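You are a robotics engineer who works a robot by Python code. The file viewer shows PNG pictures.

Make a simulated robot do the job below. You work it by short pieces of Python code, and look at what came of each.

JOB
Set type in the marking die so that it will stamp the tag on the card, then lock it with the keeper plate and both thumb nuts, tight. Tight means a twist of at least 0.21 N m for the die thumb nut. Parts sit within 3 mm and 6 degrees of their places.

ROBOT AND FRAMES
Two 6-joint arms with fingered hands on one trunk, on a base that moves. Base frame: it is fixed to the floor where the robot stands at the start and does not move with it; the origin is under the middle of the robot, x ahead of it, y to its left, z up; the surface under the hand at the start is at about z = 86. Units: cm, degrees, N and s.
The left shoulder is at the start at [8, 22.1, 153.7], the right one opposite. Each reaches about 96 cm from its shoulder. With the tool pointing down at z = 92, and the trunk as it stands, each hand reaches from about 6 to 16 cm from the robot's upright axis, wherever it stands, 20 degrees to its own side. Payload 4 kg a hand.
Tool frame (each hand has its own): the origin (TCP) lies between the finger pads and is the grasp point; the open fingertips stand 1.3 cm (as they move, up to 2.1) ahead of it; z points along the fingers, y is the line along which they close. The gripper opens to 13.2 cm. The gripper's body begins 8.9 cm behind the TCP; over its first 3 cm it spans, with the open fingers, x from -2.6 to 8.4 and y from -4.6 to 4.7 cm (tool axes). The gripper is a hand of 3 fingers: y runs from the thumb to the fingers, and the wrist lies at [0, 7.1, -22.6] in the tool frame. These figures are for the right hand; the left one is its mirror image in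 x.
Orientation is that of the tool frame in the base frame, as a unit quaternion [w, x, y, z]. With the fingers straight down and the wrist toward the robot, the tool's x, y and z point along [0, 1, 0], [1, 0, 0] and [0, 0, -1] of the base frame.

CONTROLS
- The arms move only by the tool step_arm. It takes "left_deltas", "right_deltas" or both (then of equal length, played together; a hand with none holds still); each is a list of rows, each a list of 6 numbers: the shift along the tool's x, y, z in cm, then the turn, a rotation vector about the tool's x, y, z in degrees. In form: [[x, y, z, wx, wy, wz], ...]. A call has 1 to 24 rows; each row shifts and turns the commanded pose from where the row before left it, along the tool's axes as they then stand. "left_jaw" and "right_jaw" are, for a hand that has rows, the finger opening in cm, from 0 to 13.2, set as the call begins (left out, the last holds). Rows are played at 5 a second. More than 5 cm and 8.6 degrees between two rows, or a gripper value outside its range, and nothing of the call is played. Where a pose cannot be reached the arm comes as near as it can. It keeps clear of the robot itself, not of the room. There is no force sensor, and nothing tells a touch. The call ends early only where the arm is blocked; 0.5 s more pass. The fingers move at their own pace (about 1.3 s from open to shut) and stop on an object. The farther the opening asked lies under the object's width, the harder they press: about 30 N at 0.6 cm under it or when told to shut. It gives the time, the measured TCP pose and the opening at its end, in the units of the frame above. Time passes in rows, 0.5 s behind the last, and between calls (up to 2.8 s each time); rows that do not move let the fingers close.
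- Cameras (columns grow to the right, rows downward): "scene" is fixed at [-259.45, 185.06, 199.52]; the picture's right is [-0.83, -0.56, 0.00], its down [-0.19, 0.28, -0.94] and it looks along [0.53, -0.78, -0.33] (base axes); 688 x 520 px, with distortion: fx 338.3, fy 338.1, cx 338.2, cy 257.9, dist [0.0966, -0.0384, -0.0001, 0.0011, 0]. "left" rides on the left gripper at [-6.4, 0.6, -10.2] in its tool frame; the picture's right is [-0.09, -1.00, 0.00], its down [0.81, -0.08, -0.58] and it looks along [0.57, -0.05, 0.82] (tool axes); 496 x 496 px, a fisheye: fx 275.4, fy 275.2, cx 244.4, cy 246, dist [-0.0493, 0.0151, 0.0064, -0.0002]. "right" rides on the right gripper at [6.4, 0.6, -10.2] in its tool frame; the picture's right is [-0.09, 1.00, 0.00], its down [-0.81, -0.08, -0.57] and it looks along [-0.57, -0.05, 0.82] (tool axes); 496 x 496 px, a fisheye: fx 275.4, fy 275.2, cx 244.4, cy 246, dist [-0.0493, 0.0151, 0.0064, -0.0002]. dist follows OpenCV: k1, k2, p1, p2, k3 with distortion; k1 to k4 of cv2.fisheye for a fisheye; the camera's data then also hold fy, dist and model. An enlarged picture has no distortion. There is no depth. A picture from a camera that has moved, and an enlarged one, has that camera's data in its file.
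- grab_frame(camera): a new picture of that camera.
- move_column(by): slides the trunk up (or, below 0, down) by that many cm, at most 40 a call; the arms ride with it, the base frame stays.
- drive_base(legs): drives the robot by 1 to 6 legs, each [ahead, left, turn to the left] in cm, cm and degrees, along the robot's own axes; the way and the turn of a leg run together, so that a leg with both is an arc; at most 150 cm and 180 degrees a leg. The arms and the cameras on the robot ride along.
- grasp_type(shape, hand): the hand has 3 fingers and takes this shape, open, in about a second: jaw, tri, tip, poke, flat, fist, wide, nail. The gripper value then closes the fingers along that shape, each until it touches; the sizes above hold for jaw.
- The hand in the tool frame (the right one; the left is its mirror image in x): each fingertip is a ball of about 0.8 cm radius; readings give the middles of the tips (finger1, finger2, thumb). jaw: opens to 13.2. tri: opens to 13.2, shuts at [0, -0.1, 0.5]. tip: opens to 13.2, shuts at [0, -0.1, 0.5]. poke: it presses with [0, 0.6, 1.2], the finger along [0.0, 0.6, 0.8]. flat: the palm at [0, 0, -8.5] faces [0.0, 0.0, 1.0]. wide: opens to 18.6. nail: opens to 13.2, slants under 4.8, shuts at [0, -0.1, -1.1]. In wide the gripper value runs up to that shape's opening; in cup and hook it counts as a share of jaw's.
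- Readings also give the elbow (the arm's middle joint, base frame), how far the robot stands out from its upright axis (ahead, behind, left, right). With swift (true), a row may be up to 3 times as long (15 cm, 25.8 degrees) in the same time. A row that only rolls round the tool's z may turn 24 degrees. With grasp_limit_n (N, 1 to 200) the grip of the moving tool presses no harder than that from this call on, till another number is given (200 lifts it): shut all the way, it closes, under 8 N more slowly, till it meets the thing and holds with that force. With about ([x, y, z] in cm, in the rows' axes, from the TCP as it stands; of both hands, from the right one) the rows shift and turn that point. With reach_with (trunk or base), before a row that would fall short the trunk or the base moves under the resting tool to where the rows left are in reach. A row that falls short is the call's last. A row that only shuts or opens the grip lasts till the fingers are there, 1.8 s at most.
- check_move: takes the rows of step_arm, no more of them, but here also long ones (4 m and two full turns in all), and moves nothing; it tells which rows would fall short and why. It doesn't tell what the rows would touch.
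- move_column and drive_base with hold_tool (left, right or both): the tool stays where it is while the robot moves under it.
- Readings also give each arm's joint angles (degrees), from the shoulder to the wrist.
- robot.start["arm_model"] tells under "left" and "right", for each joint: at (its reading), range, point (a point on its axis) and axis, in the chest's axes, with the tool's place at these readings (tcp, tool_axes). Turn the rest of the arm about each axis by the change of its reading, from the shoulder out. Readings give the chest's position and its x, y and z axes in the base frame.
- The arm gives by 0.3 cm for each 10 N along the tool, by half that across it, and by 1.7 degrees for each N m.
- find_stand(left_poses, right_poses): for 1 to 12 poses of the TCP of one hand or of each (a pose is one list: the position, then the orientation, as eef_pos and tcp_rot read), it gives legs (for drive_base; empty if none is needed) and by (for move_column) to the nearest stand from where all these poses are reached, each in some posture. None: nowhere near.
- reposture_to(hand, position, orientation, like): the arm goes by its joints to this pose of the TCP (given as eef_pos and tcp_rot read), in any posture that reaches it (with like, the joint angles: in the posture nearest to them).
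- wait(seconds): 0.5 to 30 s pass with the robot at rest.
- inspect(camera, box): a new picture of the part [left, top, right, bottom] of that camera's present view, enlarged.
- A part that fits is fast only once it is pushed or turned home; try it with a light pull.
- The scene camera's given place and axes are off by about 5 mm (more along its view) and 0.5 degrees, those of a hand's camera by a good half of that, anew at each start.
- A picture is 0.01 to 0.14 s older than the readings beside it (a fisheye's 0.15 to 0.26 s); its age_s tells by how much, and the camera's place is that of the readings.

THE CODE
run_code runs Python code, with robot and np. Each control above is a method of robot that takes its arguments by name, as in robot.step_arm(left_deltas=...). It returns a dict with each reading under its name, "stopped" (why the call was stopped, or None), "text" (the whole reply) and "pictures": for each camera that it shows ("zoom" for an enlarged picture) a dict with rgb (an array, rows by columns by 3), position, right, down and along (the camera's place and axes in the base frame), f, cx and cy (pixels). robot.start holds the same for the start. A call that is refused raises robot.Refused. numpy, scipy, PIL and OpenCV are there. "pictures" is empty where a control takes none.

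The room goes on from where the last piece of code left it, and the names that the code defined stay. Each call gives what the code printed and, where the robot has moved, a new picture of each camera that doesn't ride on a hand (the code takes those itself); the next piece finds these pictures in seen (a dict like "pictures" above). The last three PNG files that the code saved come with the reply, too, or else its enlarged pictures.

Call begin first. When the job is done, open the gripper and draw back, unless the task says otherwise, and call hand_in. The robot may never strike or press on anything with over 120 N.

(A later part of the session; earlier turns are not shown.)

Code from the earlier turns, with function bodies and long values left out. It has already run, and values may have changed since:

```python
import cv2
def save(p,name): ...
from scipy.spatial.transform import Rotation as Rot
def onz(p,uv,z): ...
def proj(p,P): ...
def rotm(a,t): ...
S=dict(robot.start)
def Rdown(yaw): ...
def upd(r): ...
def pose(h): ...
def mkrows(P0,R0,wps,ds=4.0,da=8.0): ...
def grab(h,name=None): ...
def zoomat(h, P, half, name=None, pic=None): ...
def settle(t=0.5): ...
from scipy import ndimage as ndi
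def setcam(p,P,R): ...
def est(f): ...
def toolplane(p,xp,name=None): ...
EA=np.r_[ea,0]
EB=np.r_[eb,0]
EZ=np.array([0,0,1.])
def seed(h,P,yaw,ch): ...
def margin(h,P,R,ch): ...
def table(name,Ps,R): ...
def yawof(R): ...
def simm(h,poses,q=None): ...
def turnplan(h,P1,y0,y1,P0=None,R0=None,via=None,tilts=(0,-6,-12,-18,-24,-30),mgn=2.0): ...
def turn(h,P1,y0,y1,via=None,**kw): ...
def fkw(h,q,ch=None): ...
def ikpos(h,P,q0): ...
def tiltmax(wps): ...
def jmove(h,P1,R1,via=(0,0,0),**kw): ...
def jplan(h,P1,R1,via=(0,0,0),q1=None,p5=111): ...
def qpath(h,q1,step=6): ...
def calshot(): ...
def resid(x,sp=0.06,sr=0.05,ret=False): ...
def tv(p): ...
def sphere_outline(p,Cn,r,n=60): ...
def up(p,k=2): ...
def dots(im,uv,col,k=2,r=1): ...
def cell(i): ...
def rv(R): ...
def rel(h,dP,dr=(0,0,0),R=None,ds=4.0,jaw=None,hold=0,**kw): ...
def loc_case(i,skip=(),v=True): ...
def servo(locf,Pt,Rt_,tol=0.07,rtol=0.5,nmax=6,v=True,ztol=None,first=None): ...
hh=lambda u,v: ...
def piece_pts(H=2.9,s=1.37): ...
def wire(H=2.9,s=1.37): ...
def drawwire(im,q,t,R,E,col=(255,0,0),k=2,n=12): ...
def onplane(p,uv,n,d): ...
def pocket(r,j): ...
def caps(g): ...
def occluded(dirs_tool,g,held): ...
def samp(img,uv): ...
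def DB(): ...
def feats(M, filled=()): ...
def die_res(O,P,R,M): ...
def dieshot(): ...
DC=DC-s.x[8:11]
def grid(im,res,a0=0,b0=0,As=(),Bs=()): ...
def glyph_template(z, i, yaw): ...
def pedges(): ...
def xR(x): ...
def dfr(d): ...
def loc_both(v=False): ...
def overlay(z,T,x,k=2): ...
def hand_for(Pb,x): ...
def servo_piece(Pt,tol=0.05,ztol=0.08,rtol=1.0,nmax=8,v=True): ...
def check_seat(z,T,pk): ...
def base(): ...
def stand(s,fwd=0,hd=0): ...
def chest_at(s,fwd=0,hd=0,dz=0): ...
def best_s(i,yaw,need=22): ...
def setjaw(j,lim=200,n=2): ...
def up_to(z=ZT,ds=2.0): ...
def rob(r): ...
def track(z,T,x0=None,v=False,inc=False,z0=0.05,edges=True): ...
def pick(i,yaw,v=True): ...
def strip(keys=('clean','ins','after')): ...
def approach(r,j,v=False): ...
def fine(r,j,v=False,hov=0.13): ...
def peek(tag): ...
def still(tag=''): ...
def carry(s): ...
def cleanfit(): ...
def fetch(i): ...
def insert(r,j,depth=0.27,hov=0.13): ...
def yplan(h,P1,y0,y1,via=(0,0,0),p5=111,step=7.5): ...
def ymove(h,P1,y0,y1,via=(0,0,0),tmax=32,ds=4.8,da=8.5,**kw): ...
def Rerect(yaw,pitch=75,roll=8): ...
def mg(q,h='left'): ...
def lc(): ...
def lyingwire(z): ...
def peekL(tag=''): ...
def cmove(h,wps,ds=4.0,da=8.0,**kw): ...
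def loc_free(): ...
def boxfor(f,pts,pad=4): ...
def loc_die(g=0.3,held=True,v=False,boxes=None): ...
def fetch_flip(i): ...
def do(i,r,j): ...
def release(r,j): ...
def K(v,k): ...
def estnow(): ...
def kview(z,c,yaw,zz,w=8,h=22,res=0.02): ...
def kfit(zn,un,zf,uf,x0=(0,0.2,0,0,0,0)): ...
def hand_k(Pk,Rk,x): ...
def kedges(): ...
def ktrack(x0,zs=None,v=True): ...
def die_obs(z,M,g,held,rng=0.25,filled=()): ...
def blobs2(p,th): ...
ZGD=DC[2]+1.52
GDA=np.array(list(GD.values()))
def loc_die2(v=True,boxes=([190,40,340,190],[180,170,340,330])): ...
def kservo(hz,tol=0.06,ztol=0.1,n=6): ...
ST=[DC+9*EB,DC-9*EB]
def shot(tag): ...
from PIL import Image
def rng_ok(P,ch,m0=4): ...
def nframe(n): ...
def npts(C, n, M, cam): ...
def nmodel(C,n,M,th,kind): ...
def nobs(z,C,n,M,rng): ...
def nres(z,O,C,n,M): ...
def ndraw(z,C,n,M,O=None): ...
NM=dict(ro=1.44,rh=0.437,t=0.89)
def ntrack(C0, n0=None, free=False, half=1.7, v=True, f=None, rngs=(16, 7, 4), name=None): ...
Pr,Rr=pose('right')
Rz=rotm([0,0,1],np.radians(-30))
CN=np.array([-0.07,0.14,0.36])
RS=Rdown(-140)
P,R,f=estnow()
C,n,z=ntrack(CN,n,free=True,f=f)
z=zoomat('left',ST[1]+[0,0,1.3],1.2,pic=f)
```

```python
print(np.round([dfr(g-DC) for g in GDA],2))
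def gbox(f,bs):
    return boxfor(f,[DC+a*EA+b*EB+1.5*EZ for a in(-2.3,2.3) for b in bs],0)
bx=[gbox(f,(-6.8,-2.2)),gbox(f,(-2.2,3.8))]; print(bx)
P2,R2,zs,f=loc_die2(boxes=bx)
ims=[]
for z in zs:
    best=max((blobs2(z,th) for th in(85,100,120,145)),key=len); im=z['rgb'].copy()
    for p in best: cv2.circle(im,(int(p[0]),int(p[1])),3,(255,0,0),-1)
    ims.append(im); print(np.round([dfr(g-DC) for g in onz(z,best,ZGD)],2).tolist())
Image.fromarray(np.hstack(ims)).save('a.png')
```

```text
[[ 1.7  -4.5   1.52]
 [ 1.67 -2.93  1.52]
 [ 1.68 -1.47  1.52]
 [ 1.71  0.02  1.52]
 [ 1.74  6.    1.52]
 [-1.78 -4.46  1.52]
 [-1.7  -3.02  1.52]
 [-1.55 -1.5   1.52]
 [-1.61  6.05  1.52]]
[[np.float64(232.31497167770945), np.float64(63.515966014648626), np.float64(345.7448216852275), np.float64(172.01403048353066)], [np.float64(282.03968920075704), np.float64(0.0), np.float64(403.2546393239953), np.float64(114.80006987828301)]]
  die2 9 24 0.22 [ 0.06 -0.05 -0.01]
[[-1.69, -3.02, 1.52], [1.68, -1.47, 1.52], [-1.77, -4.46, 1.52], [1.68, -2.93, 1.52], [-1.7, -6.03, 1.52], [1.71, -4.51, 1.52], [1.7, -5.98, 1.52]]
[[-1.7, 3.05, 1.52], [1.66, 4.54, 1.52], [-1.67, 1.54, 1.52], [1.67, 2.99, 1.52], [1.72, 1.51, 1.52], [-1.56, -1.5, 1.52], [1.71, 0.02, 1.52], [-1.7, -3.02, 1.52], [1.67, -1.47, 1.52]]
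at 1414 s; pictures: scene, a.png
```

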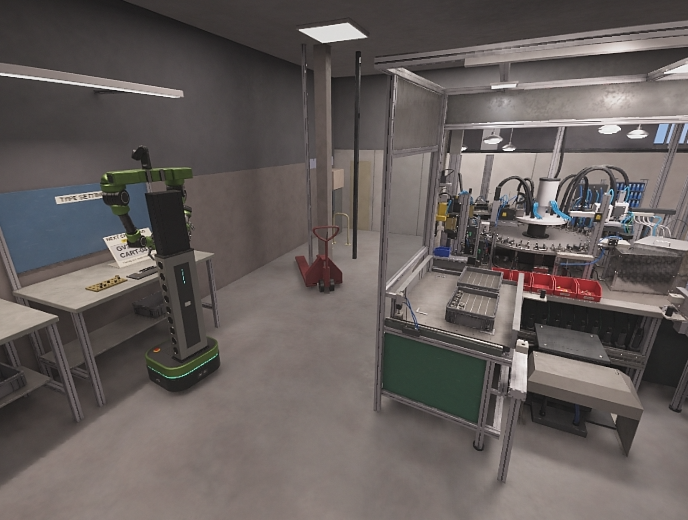

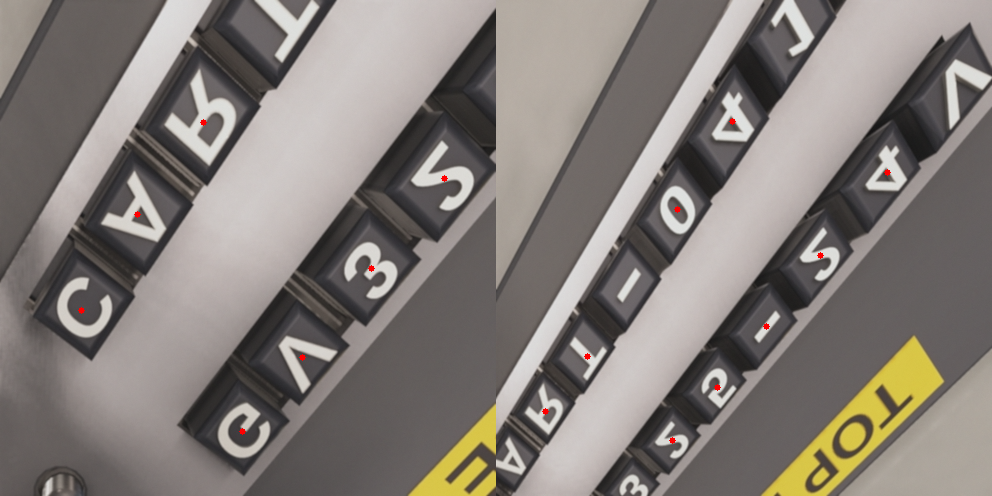

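```python
def learn(zs):
    global GDA
    for z in zs:
        best=max((blobs2(z,th) for th in(85,100,120,145)),key=len)
        for g in onz(z,best,ZGD):
            d=DB().T@(g-DC)
            if np.linalg.norm(GDA-g,axis=1).min()>0.5 and abs(abs(d[0])-1.7)<0.25 and abs(d[1]/1.5-round(d[1]/1.5))<0.12 and abs(d[1])<6.3: GDA=np.vstack([GDA,g])
learn(zs); print(len(GDA))
z=zoomat('left',ST[1]+[0,0,1.3],0.8,pic=f); setcam(z,P2,R2)
g=ndi.gaussian_filter(z['rgb'].astype(float).mean(2),1); c0=proj(z,ST[1]+[0,0,1.34])[0]
lab,k=ndi.label(g<(g[int(c0[1]),int(c0[0])]+22)); m=ndi.binary_fill_holes(lab==lab[int(c0[1]),int(c0[0])]); yy,xx=np.nonzero(m); print(m.sum(),xx.mean(),yy.mean(),c0)
SR=onz(z,[[xx.mean(),yy.mean()]],DC[2]+1.34)[0]; print(dfr(SR-DC)); save(z,'b.png')
def loc3(side,v=True):
    f=grab('left'); P,R=est(f); setcam(f,P,R); s=-1 if side==1 else 1
    return loc_die2(v,[gbox(f,(s*6.8,s*2.2)),gbox(f,(s*2.2,-s*2.3))])
def nerr(Pt,side,CN,v=True):
    P,R,zs,f=loc3(side,v); Pb=P+R@(CN+[0,0,NM['t']]); return Pt-Pb,P,R,f
d,P,R,f=nerr(SR+[0,0,1.5],1,CN); print(d)
rel('left',d,rv(RS@R.T),R,ds=1.2)
d,P,R,f=nerr(SR+[0,0,1.5],1,CN); print(d,rv(RS@R.T)); save(f,'a.png')
C,n,z=ntrack(CN,R.T@EZ,free=True,f=f,name='c.png')
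```

```text
16
3423 249.01840490797545 256.4592462751972 [249.4  255.28]
[ 0.   -9.01  1.34]
  die2 15 24 0.12 [ 0.05 -0.07 -0.01]
[-0.21  0.12 -2.58]
  die2 16 24 0.17 [-0.02 -0.04 -0.03]
[ 0.07 -0.13  0.01] [ 0.44 -0.04  0.13]
  nut [-0.1   0.14  0.33] [-0.4 -3. ] 87 0.28 gap 2.17
at 1417 s; pictures: scene, b.png, a.png, c.png
```

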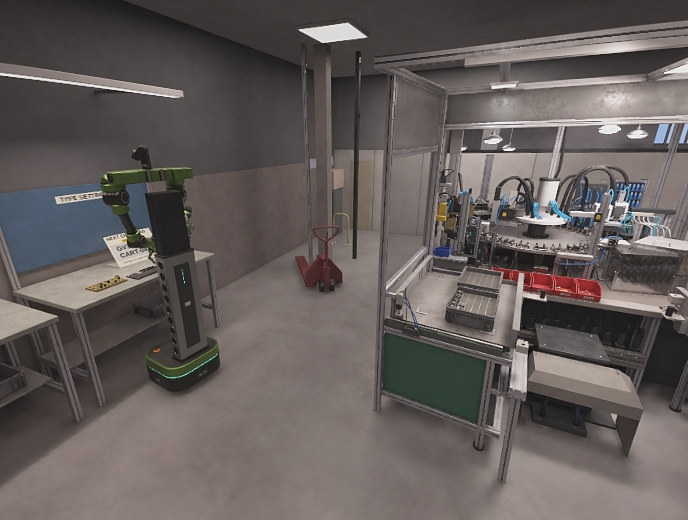

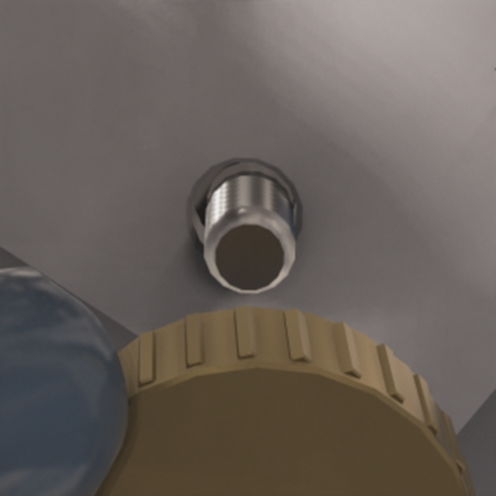

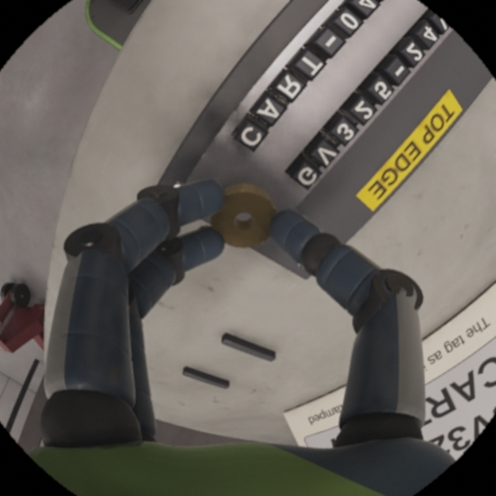

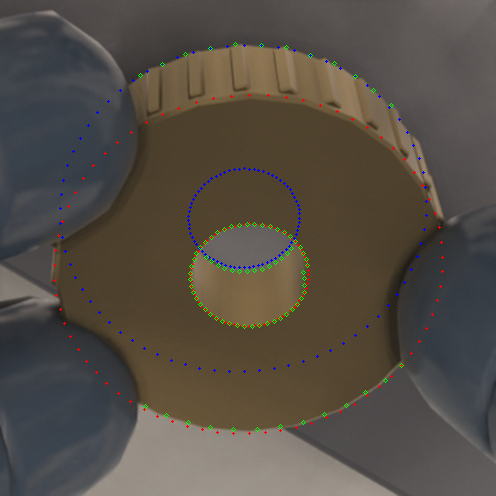

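```python
CN=C.copy(); nN=n.copy()
def align(R,n,g=1.0):
    w=np.cross(R@n,EZ); return np.degrees(w)*g
def nstep(Pt,side,g=1.0,rot=True):
    global CN,nN
    P,R,zs,f=loc3(side); C,n,z=ntrack(CN,nN,free=True,f=f); CN=(CN+C)/2; nN=(nN+n)/np.linalg.norm(nN+n)
    Pb=P+R@(CN-nN*NM['t']); d=Pt-Pb; w=align(R,nN); print('   d',np.round(d,2),'tilt',np.round(w,1))
    return d,w,P,R,f
d,w,P,R,f=nstep(SR+[0,0,0.3],1)
dR=Rot.from_rotvec(np.radians(w*0.75)).as_matrix(); b=R@(CN-nN*NM['t'])
rel('left',d-(dR@b-b),w*0.75,R,ds=0.7)
for k in range(4):
    d,w,P,R,f=nstep(SR+[0,0,0.25],1)
    if np.abs(d[:2]).max()<0.06 and abs(d[2])<0.12: break
    u=d*0.75
    if np.linalg.norm(u)<0.06: u[2]+=0.05*np.sign(d[2])
    rel('left',u,(0,0,0),R,ds=0.5)
save(f,'a.png')
```

```text
die2 15 24 0.15 [-0.02 -0.04 -0.03]
  nut [-0.1   0.14  0.33] [-0.3 -2.9] 87 0.29 gap 2.17
   d [ 0.12 -0.11 -1.22] tilt [ 2.6 -2.1  0. ]
  die2 17 24 0.26 [-0.06  0.   -0.05]
  nut [-0.09  0.12  0.34] [ 0.2 -3. ] 87 0.35 gap 2.16
   d [ 0.05 -0.17  0.09] tilt [ 0.4 -0.7  0. ]
  die2 18 24 0.28 [-0.06 -0.13  0.06]
  nut [-0.1   0.12  0.33] [-0.  -3.3] 87 0.45 gap 2.16
   d [-0.01  0.01  0.01] tilt [ 0.5 -0.8  0. ]
at 1420 s; pictures: scene, a.png
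```

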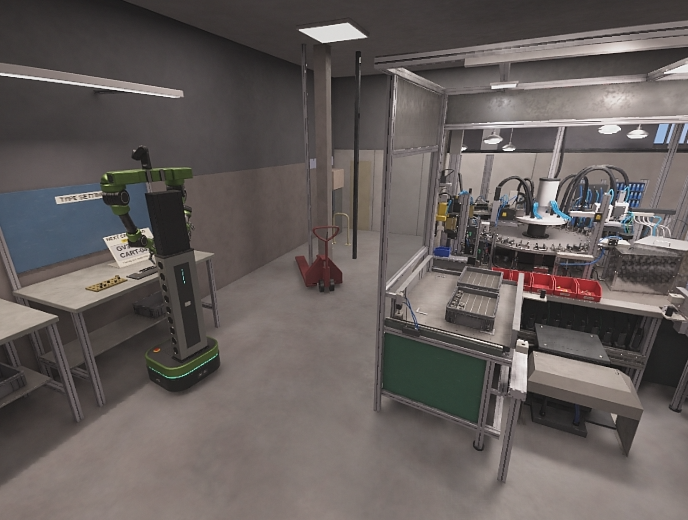

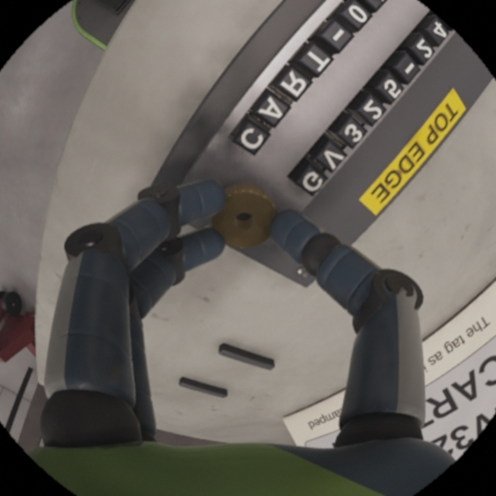

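```python
rel('left',d+[0,0,-0.5],(0,0,0),R,ds=0.6)
def nstate(side,Sx,name=None,v=True):
    global CN,nN
    P,R,zs,f=loc3(side,False); C,n,z=ntrack(CN,nN,free=True,f=f,name=name,v=v); CN=C; nN=n
    Pb=P+R@(C-n*NM['t']); print('   nut bottom vs stud top',dfr(Pb-Sx),'tilt',np.round(align(R,n),1),'yaw',round(yawof(R),1),'tcp',dfr(P-Sx))
    return P,R,f,z
P,R,f,z=nstate(1,SR,'b.png'); save(f,'a.png'); save(z,'c.png')
```

```text
nut [-0.07  0.11  0.46] [ 2.7 -8.3] 58 0.24 gap 2.06
   nut bottom vs stud top [-0.06  0.02 -0.22] tilt [ 1.7 -6.5  0. ] yaw -140.1 tcp [0.16 0.   1.13]
at 1421 s; pictures: scene, b.png, a.png, c.png
```

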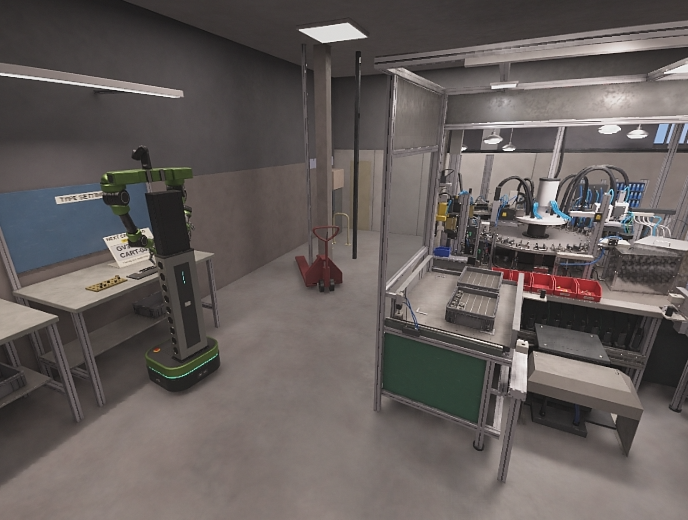

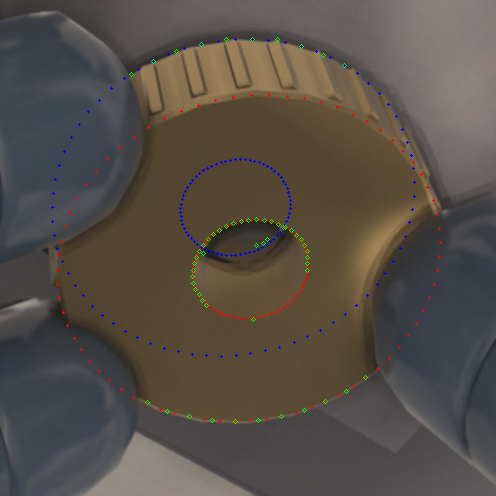

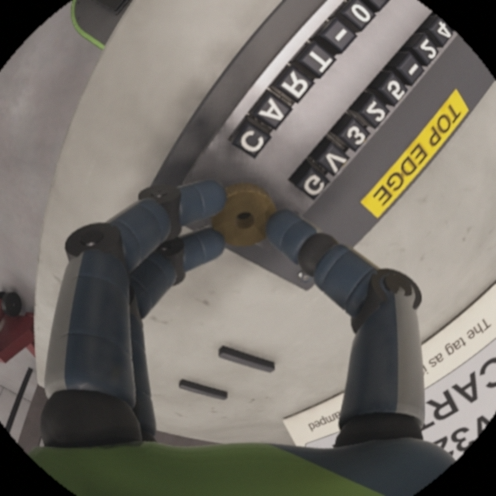

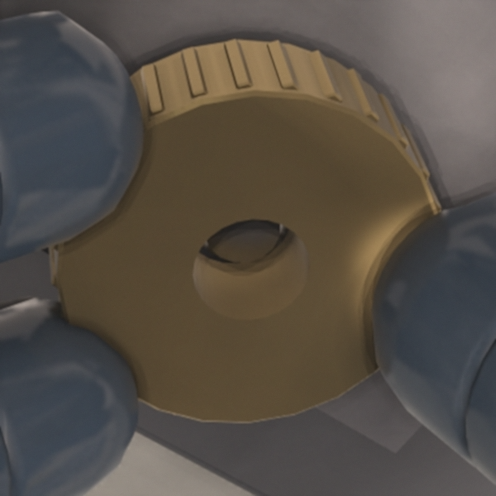

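```python
setjaw(3.0,8,4)
nN=R.T@EZ
P,R,f,z=nstate(1,SR,'b.png'); save(f,'a.png'); save(z,'c.png')
```

```text
nut [-0.11  0.15  0.38] [ 1.5 -2.6] 91 0.56 gap 3.04
   nut bottom vs stud top [-0.03  0.04 -0.29] tilt [-1.1 -1.4  0. ] yaw -140.1 tcp [ 0.16 -0.    0.98]
at 1423 s; pictures: scene, b.png, a.png, c.png
```

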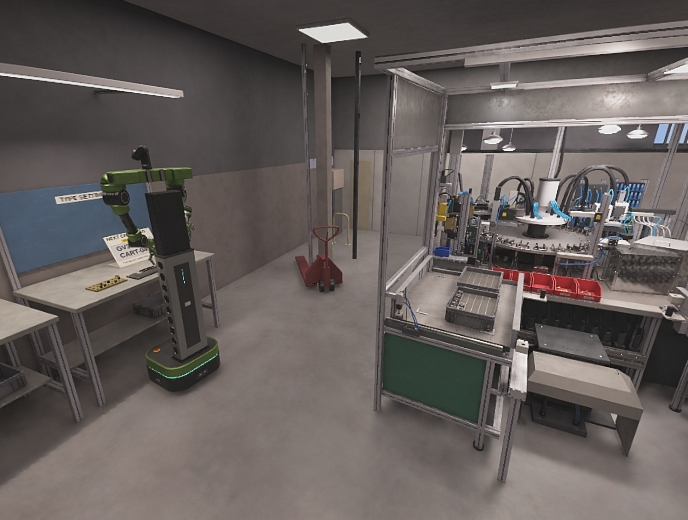

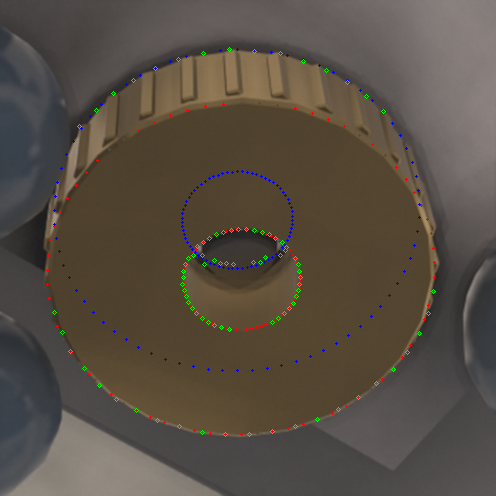

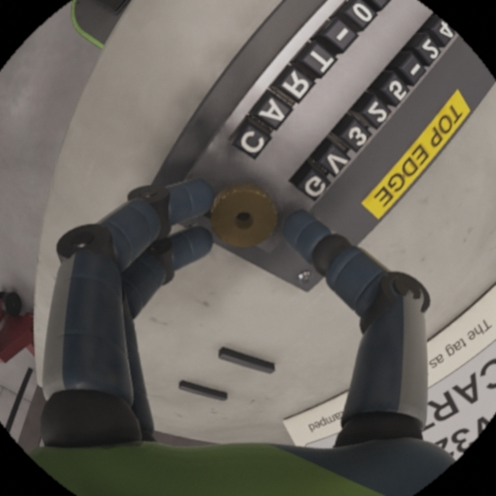

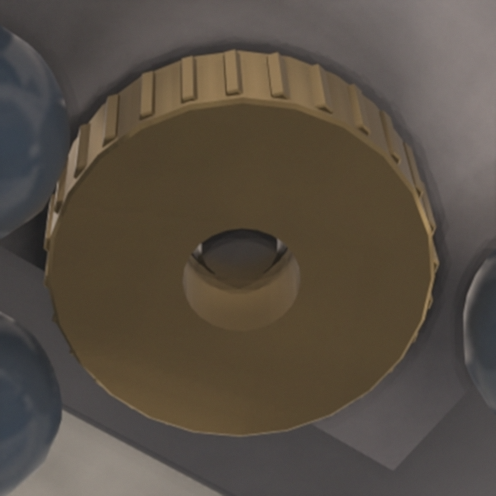

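```python
GC=np.array([-0.08,0.14,0.0])   # nut axis in the tool frame when gripped (as the camera sees it)
ZK=DC[2]+0.4
def nh(side,Sx,ztop,v=True,name=None):
    # hand pose and nut top height, the nut being on the stud's axis
    P,R,zs,f=loc3(side,False)
    C0=R.T@(np.r_[Sx[:2],ztop]-P); C,n,z=ntrack(C0,R.T@EZ,f=f,v=False,name=name); q=dict(z); setcam(q,P,R)
    W=P+R@C; o=np.array(q['position']); d=W-o; t=((Sx[:2]-o[:2])@d[:2])/(d[:2]@d[:2]); X=o+t*d
    if v: print('   nut bottom over keeper %.2f (size %.2f) off %.2f yaw %.1f tcp %s gap %.2f'%(X[2]-NM['t']-ZK,W[2]-NM['t']-ZK,np.linalg.norm(X[:2]-Sx[:2]),yawof(R),dfr(P-np.r_[Sx[:2],ZK]),S['left_finger_gap']))
    return P,R,f,q,X[2],W[2]
def hand_at(Sx,yaw,ztcp,tilt=0):
    R=Rdown(yaw)@Rot.from_rotvec([np.radians(tilt),0,0]).as_matrix()
    return np.r_[Sx[:2],ztcp]-R@GC,R
def arc(P,R,Sx,y1,ztcp,tilt=0,da=8.4,**kw):
    # from the seen pose (P,R) to the wanted pose at yaw y1, turning about the nut's axis
    P1,R1=hand_at(Sx,y1,ztcp,tilt); w=Rot.from_matrix(R1@R.T).as_rotvec(); n=max(1,int(np.ceil(np.degrees(np.linalg.norm(w))/da)))
    a0=P+R@GC; a1=P1+R1@GC; wps=[]
    for i in range(1,n+1):
        Ri=Rot.from_rotvec(w*i/n).as_matrix()@R; wps.append((a0+(a1-a0)*i/n-Ri@GC,Ri))
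    rows,_=mkrows(P,R,wps,1.0,8.55)
    r=upd(robot.step_arm(left_deltas=rows,**kw))
    if r.get('stopped') or 'out of reach' in r['text'] or 'blocked' in r['text']: print(r['text']); raise RuntimeError('short')
    return P1,R1
zt=SR[2]-0.29+0.89
P,R,f,q,zt,zs_=nh(1,SR,zt)
arc(P,R,SR,-134,zt+0.05)
P,R,f,q,zt,zs_=nh(1,SR,zt); save(f,'a.png'); q0=q
setjaw(0,10,4)
P,R,f,q,_,_=nh(1,SR,zt); q1=q
arc(P,R,SR,-178,P[2]-0.03)
P,R,f,q,_,_=nh(1,SR,zt); q2=q; save(f,'b.png')
setjaw(3.1,10,3)
P,R,f,q,zt,zs_=nh(1,SR,zt); q3=q
Image.fromarray(np.vstack([np.hstack([q0['rgb'],q1['rgb']]),np.hstack([q2['rgb'],q3['rgb']])])).save('c.png')
```

```text
nut bottom over keeper 0.59 (size 0.65) off 0.01 yaw -140.1 tcp [0.16 0.   1.91] gap 3.04
   nut bottom over keeper 0.59 (size 0.64) off 0.01 yaw -133.8 tcp [0.11 0.06 1.54] gap 3.04
   nut bottom over keeper 0.61 (size 0.67) off 0.01 yaw -133.9 tcp [0.15 0.07 1.51] gap 2.09
   nut bottom over keeper 0.59 (size 0.64) off 0.01 yaw -177.8 tcp [ 0.09 -0.07  1.5 ] gap 2.10
   nut bottom over keeper 0.58 (size 0.63) off 0.01 yaw -177.8 tcp [ 0.02 -0.13  1.55] gap 3.10
at 1431 s; pictures: scene, a.png, b.png, c.png
```

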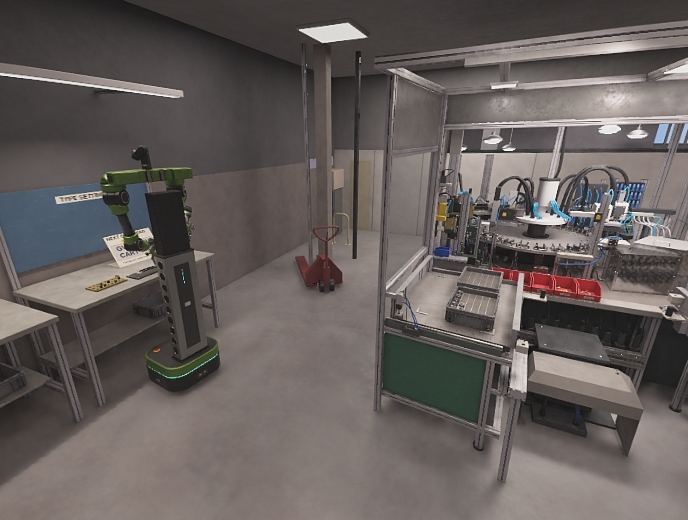

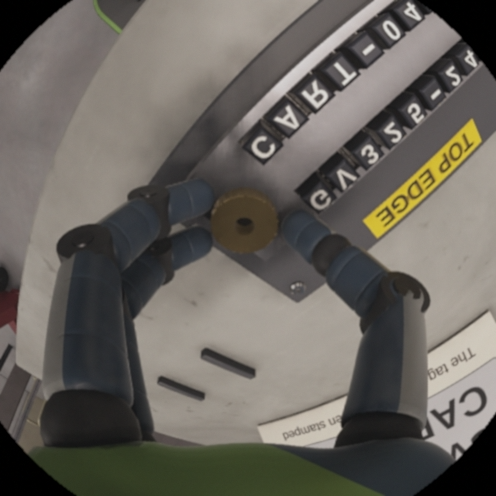

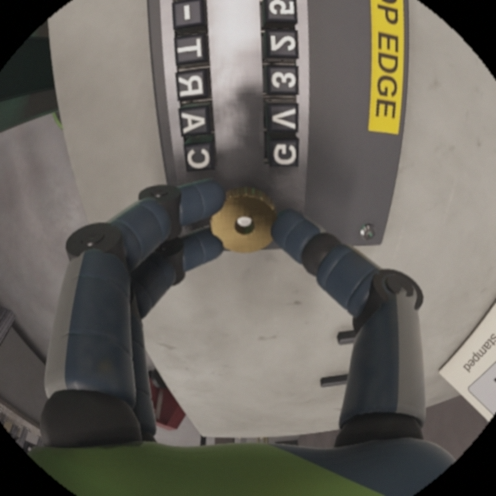

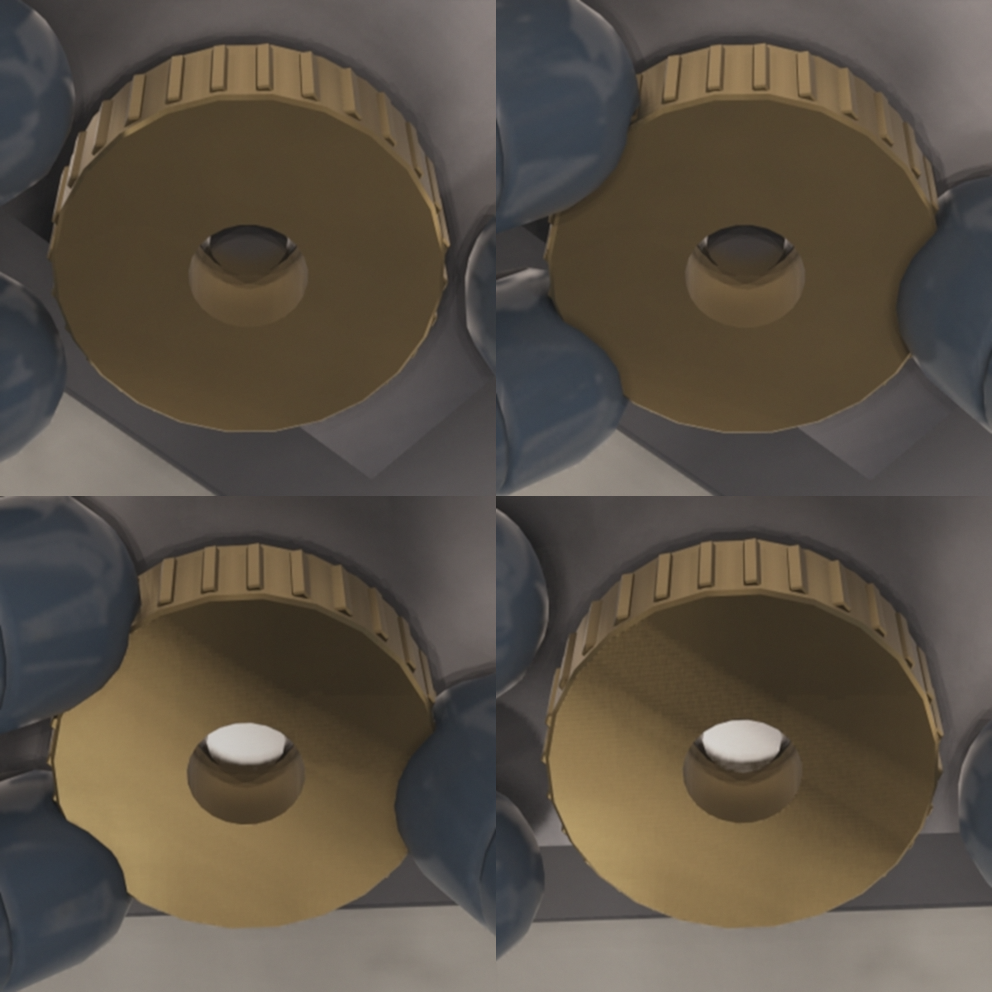

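```python
def arcrows(P,R,Sx,y1,ztcp,tilt=0,da=8.4):
    P1,R1=hand_at(Sx,y1,ztcp,tilt); w=Rot.from_matrix(R1@R.T).as_rotvec(); n=max(1,int(np.ceil(np.degrees(np.linalg.norm(w))/da)))
    a0=P+R@GC; a1=P1+R1@GC; wps=[]
    for i in range(1,n+1):
        Ri=Rot.from_rotvec(w*i/n).as_matrix()@R; wps.append((a0+(a1-a0)*i/n-Ri@GC,Ri))
    return mkrows(P,R,wps,1.0,8.55)[0],P1,R1
def play(rows,**kw):
    r=upd(robot.step_arm(left_deltas=rows,**kw))
    if r.get('stopped') or 'out of reach' in r['text'] or 'blocked' in r['text']: print(r['text']); raise RuntimeError('short')
Z0=[[0]*6]
def ribphase(q,Sx,zt):
    # phase of the 24 ribs (degrees mod 15, base frame), from the side facing the camera
    o=np.array(q['position']); a0=np.arctan2(o[1]-Sx[1],o[0]-Sx[0]); th=a0+np.radians(np.arange(-15,30,0.25)-7.5)
    g=q['rgb'].astype(float).mean(2); pf=0
    for dz in(0.25,0.35,0.45,0.55,0.65):
        pf=pf+samp(g,proj(q,np.c_[Sx[0]+1.47*np.cos(th),Sx[1]+1.47*np.sin(th),np.full(len(th),zt-dz)]))
    e=np.abs(np.gradient(pf)); c=(e*np.exp(1j*24*th)).sum()
    return np.degrees(np.angle(c))/24%15
LOG=[]
def strokes(side,Sx,N,y0,y1,st,lim=10,op=3.1,zmin=1.33,tilt=0,dz=0.03):
    P,R,zt=st
    for k in range(N):
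        zc=max(zt+0.05,ZK+zmin)
        rows,P,R=arcrows(P,R,Sx,y0,zc,tilt); play(Z0+rows,left_jaw=op,grasp_limit_n=lim)
        for j in range(3):
            P,R,f,q,zt,zs_=nh(side,Sx,zt,v=False); zc=max(zt+0.05,ZK+zmin); Pt,Rt_=hand_at(Sx,y0,zc,tilt); d=Pt-P
            if np.abs(d[:2]).max()<0.14 and abs(d[2])<0.12: break
            rel('left',d*0.85,(0,0,0),R,ds=1)
        LOG.append((side,zt-NM['t']-ZK,zs_-NM['t']-ZK)); print(len(LOG),'h %.2f (%.2f) rib %.1f d'%(zt-NM['t']-ZK,zs_-NM['t']-ZK,ribphase(q,Sx,zt)),np.round(d,2),j)
        rows,P,R=arcrows(P,R,Sx,y1,min(P[2],zc)-dz,tilt); play(Z0*3+rows,left_jaw=0,grasp_limit_n=lim)
        if not 1.85<S['left_finger_gap']<2.4: print('gap',S['left_finger_gap']); break
    return P,R,zt
st=strokes(1,SR,8,-134,-178,(P,R,zt))
setjaw(3.1,10,2); P,R,f,q,zt,zs_=nh(1,SR,st[2]); save(f,'a.png'); save(q,'b.png')
```

```text
1 h 0.59 (0.65) rib 6.1 d [-0.    0.02  0.05] 0
2 h 0.57 (0.63) rib 13.1 d [-0.   -0.04  0.02] 1
3 h 0.55 (0.59) rib 8.0 d [-0.04  0.04  0.11] 0
4 h 0.54 (0.60) rib 1.6 d [-0.    0.08 -0.1 ] 0
5 h 0.53 (0.59) rib 13.7 d [ 0.01 -0.01 -0.04] 1
6 h 0.51 (0.57) rib 6.7 d [-0.06  0.02  0.01] 0
7 h 0.50 (0.55) rib 14.8 d [ 0.02 -0.06 -0.05] 0
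8 h 0.49 (0.53) rib 5.1 d [ 0.1  -0.01 -0.08] 0
   nut bottom over keeper 0.46 (size 0.49) off 0.02 yaw -178.1 tcp [ 0.22 -0.22  1.32] gap 3.05
at 1481 s; pictures: scene, a.png, b.png
```

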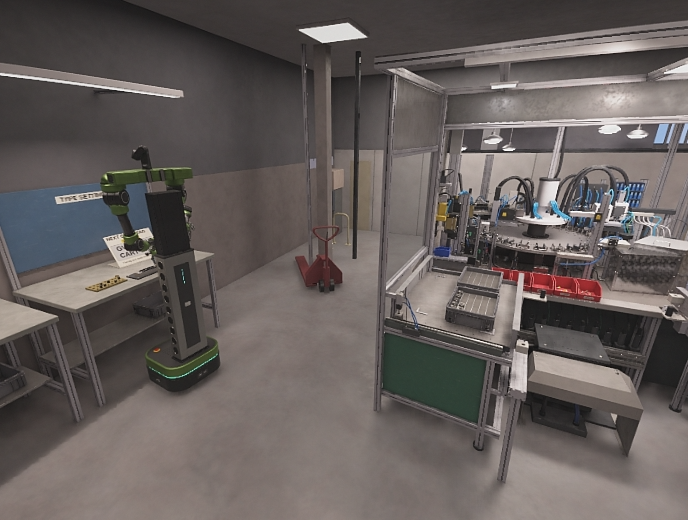

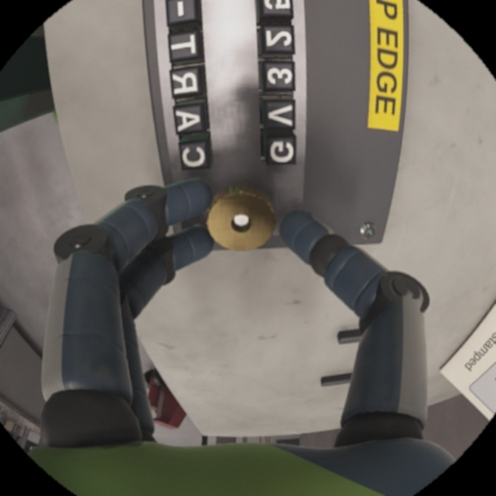

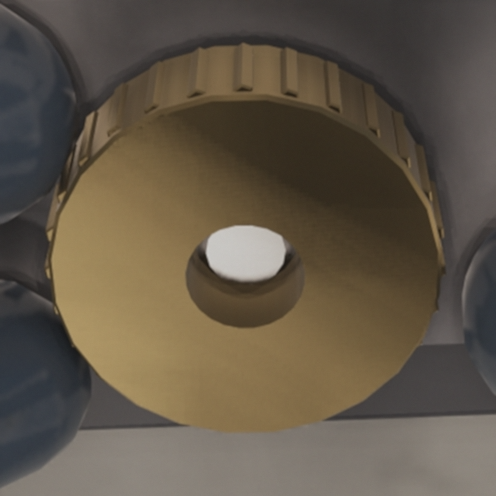

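```python
st=strokes(1,SR,18,-134,-178,(P,R,zt),zmin=1.38,op=3.2,dz=0.02)
setjaw(3.2,10,2); P,R,f,q,zt,zs_=nh(1,SR,st[2]); save(f,'a.png'); save(q,'b.png')
```

```text
9 h 0.47 (0.53) rib 15.0 d [-0.01 -0.07  0.03] 0
10 h 0.45 (0.49) rib 10.6 d [ 0.06 -0.01  0.07] 0
11 h 0.45 (0.50) rib 14.7 d [-0.04 -0.02 -0.05] 0
12 h 0.42 (0.45) rib 3.0 d [-0.12  0.01 -0.04] 0
13 h 0.41 (0.45) rib 12.0 d [ 0.    0.09 -0.02] 0
14 h 0.42 (0.46) rib 6.9 d [ 0.   -0.01 -0.02] 0
15 h 0.38 (0.42) rib 13.1 d [ 0.03 -0.03  0.05] 0
16 h 0.38 (0.40) rib 10.3 d [-0.08 -0.01  0.01] 0
17 h 0.36 (0.39) rib 2.9 d [ 0.14 -0.    0.04] 0
18 h 0.35 (0.38) rib 6.2 d [-0.1  -0.07  0.02] 0
19 h 0.32 (0.37) rib 13.6 d [-0.08  0.01 -0.02] 0
20 h 0.32 (0.36) rib 5.9 d [ 0.08 -0.13  0.04] 0
21 h 0.30 (0.35) rib 7.7 d [-0.02  0.05  0.03] 0
22 h 0.28 (0.32) rib 5.0 d [ 0.02  0.05 -0.08] 0
23 h 0.26 (0.31) rib 14.6 d [-0.   -0.07 -0.01] 0
24 h 0.25 (0.29) rib 4.2 d [ 0.01  0.05 -0.02] 0
25 h 0.23 (0.27) rib 9.6 d [ 0.04 -0.06  0.04] 0
26 h 0.23 (0.28) rib 2.1 d [ 0.03  0.01 -0.01] 0
   nut bottom over keeper 0.19 (size 0.20) off 0.02 yaw -178.0 tcp [ 0.21 -0.13  1.37] gap 3.06
at 1588 s; pictures: scene, a.png, b.png
```

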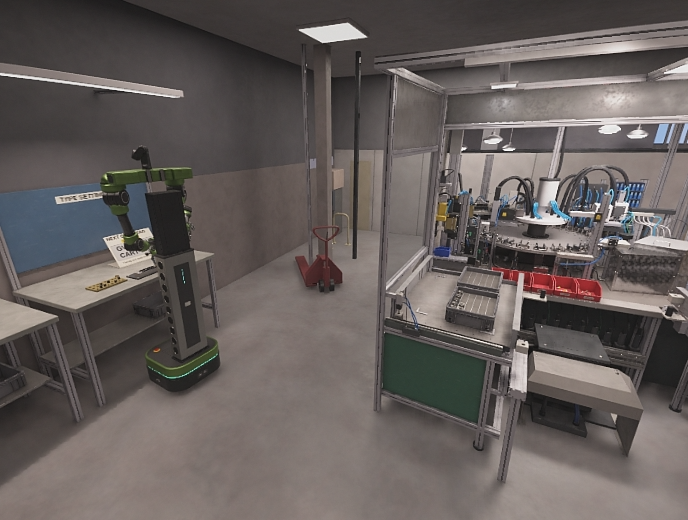

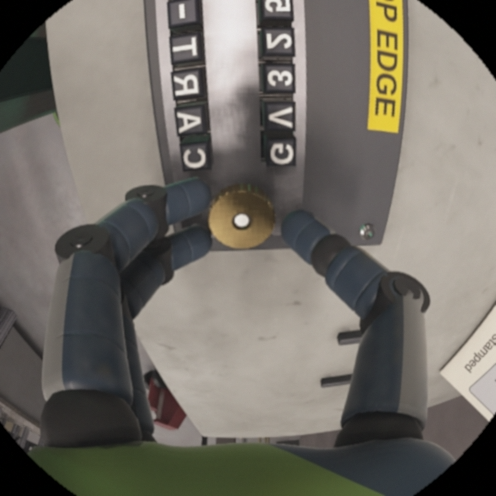

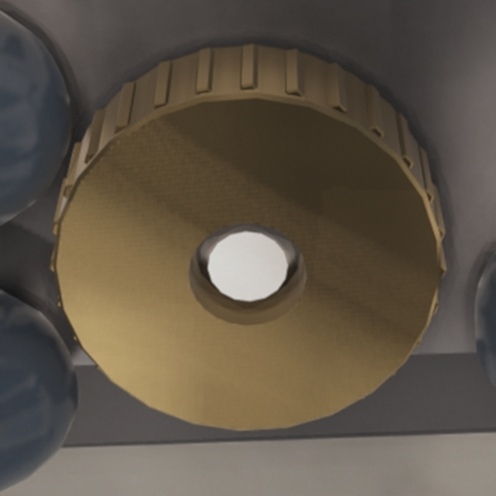

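```python
st=strokes(1,SR,10,-134,-178,(P,R,zt),zmin=1.3,op=3.2,dz=0.02,tilt=-2)
P,R,f,q,zt,zs_=nh(1,SR,st[2]); save(q,'c.png'); print(S['left_fingertips'])
setjaw(3.2,10,2); P,R,f,q,zt,zs_=nh(1,SR,st[2]); save(f,'a.png'); save(q,'b.png')
```

```text
27 h 0.21 (0.25) rib 8.1 d [ 0.05 -0.   -0.08] 0
28 h 0.21 (0.26) rib 13.5 d [ 0.05  0.04 -0.07] 1
29 h 0.19 (0.23) rib 8.3 d [ 0.   -0.02 -0.07] 1
gap 2.46
   nut bottom over keeper 0.17 (size 0.17) off 0.02 yaw -177.6 tcp [0.16 0.06 1.28] gap 2.46
[[-1.25, 1.75, 0.52], [1.13, 1.84, 0.51], [-0.03, -1.88, 0.39]]
   nut bottom over keeper 0.17 (size 0.17) off 0.02 yaw -177.8 tcp [0.01 0.1  1.31] gap 3.06
at 1610 s; pictures: scene, c.png, a.png, b.png
```

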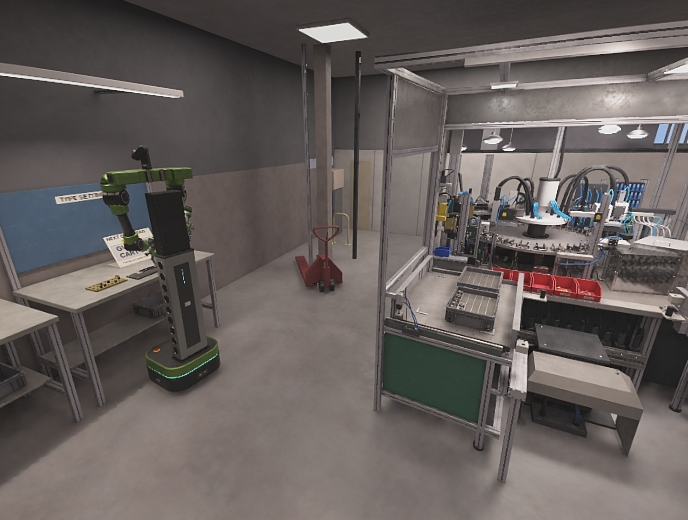

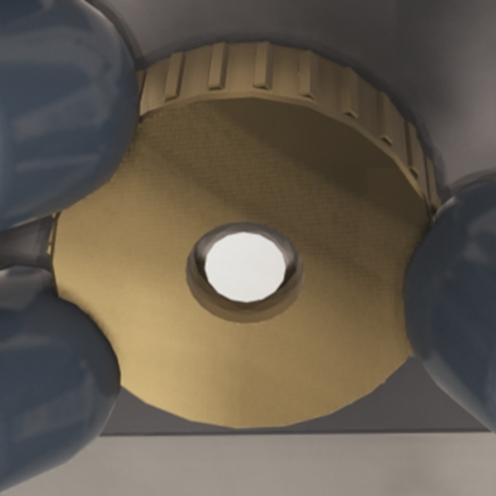

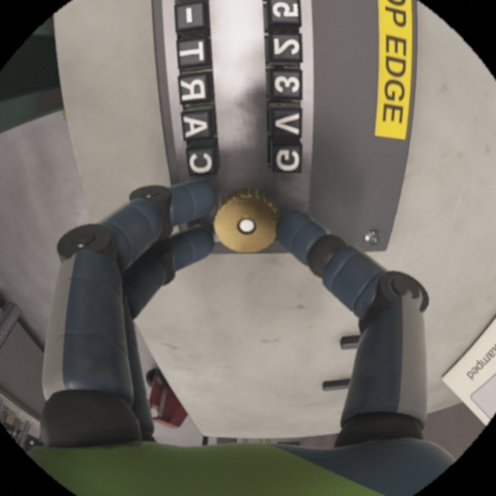

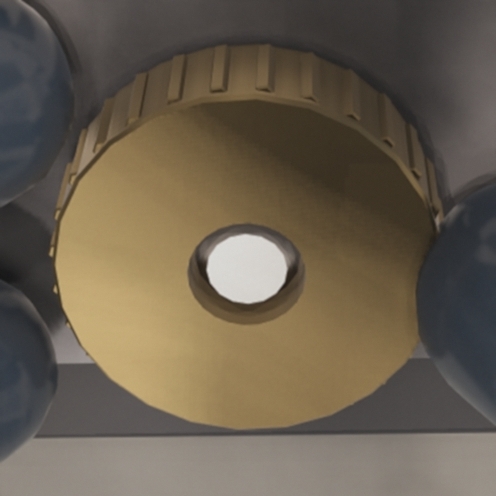

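```python
def ribphase(q,Sx,zt):
    # phase of the 24 ribs from the rib tips on the silhouette-free side facing the camera (symmetric about the view direction)
    o=np.array(q['position']); a0=np.arctan2(o[1]-Sx[1],o[0]-Sx[0]); th=a0+np.radians(np.arange(-22.5,22.5,0.25))
    g=q['rgb'].astype(float).mean(2); pf=0
    for dz in(0.25,0.35,0.45,0.55,0.65):
        pf=pf+samp(g,proj(q,np.c_[Sx[0]+1.46*np.cos(th),Sx[1]+1.46*np.sin(th),np.full(len(th),zt-dz)]))
    e=np.abs(np.gradient(pf)); c=(e*np.exp(1j*24*th)).sum()
    return np.degrees(np.angle(c))/24%15
def strokes(side,Sx,N,y0,y1,st,lim=10,op=3.1,zmin=1.33,tilt=0,dz=0.03,keep=None):
    P,R,zt=st
    for k in range(N):
        zc=max(zt+0.05,ZK+zmin)
        rows,P,R=arcrows(P,R,Sx,y0,zc,tilt); play(Z0+rows,left_jaw=op,grasp_limit_n=lim)
        for j in range(3):
            P,R,f,q,zt,zs_=nh(side,Sx,zt,v=False); zc=max(zt+0.05,ZK+zmin); Pt,Rt_=hand_at(Sx,y0,zc,tilt); d=Pt-P
            if np.abs(d[:2]).max()<0.14 and abs(d[2])<0.09 or j==2: break
            rel('left',d*0.85,(0,0,0),R,ds=1)
        W=P+R@ntrack(R.T@(np.r_[Sx[:2],zt]-P),R.T@EZ,f=f,v=False)[0]
        LOG.append((side,zt-NM['t']-ZK,zs_-NM['t']-ZK)); s='%d h %.2f (%.2f) rib %.1f d %s %d'%(len(LOG),zt-NM['t']-ZK,zs_-NM['t']-ZK,ribphase(q,W,W[2]),np.round(d,2),j)
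        if keep is not None: keep.append(q['rgb'])
        rows,P,R=arcrows(P,R,Sx,y1,zc-dz,tilt); play(Z0*3+rows,left_jaw=0,grasp_limit_n=lim); print(s,'gap',S['left_finger_gap'])
        if not 1.7<S['left_finger_gap']<2.6: break
    return P,R,zt
st=strokes(1,SR,9,-134,-178,(P,R,zt),zmin=1.37,op=3.2,dz=0.02,tilt=-2,lim=8)
P,R,f,q,zt,zs_=nh(1,SR,st[2]); save(q,'c.png'); print(S['left_fingertips'])
setjaw(3.2,10,2); P,R,f,q,zt,zs_=nh(1,SR,st[2]); save(f,'a.png'); save(q,'b.png')
```

```text
30 h 0.16 (0.19) rib 0.9 d [ 0.07 -0.02  0.09] 1 gap 2.36
31 h 0.15 (0.19) rib 7.8 d [-0.1  -0.04 -0.03] 0 gap 2.31
32 h 0.14 (0.19) rib 0.2 d [ 0.01 -0.    0.04] 0 gap 2.07
33 h 0.12 (0.15) rib 6.3 d [ 0.02  0.   -0.05] 0 gap 2.2
34 h 0.10 (0.13) rib 10.3 d [-0.04  0.   -0.01] 0 gap 2.42
35 h 0.10 (0.14) rib 10.2 d [0.03 0.12 0.05] 0 gap 2.38
36 h 0.10 (0.14) rib 14.9 d [ 0.01 -0.08  0.04] 0 gap 2.04
37 h 0.09 (0.12) rib 10.5 d [-0.1   0.01 -0.01] 0 gap 2.39
38 h 0.09 (0.12) rib 7.1 d [0.04 0.06 0.03] 0 gap 2.16
   nut bottom over keeper 0.09 (size 0.09) off 0.02 yaw -177.0 tcp [0.13 0.   1.31] gap 2.16
[[-1.28, 1.81, 0.5], [1.17, 1.66, 0.54], [0.01, -1.89, 0.35]]
   nut bottom over keeper 0.07 (size 0.07) off 0.02 yaw -177.7 tcp [-0.01  0.18  1.25] gap 3.11
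at 1667 s; pictures: scene, c.png, a.png, b.png
```

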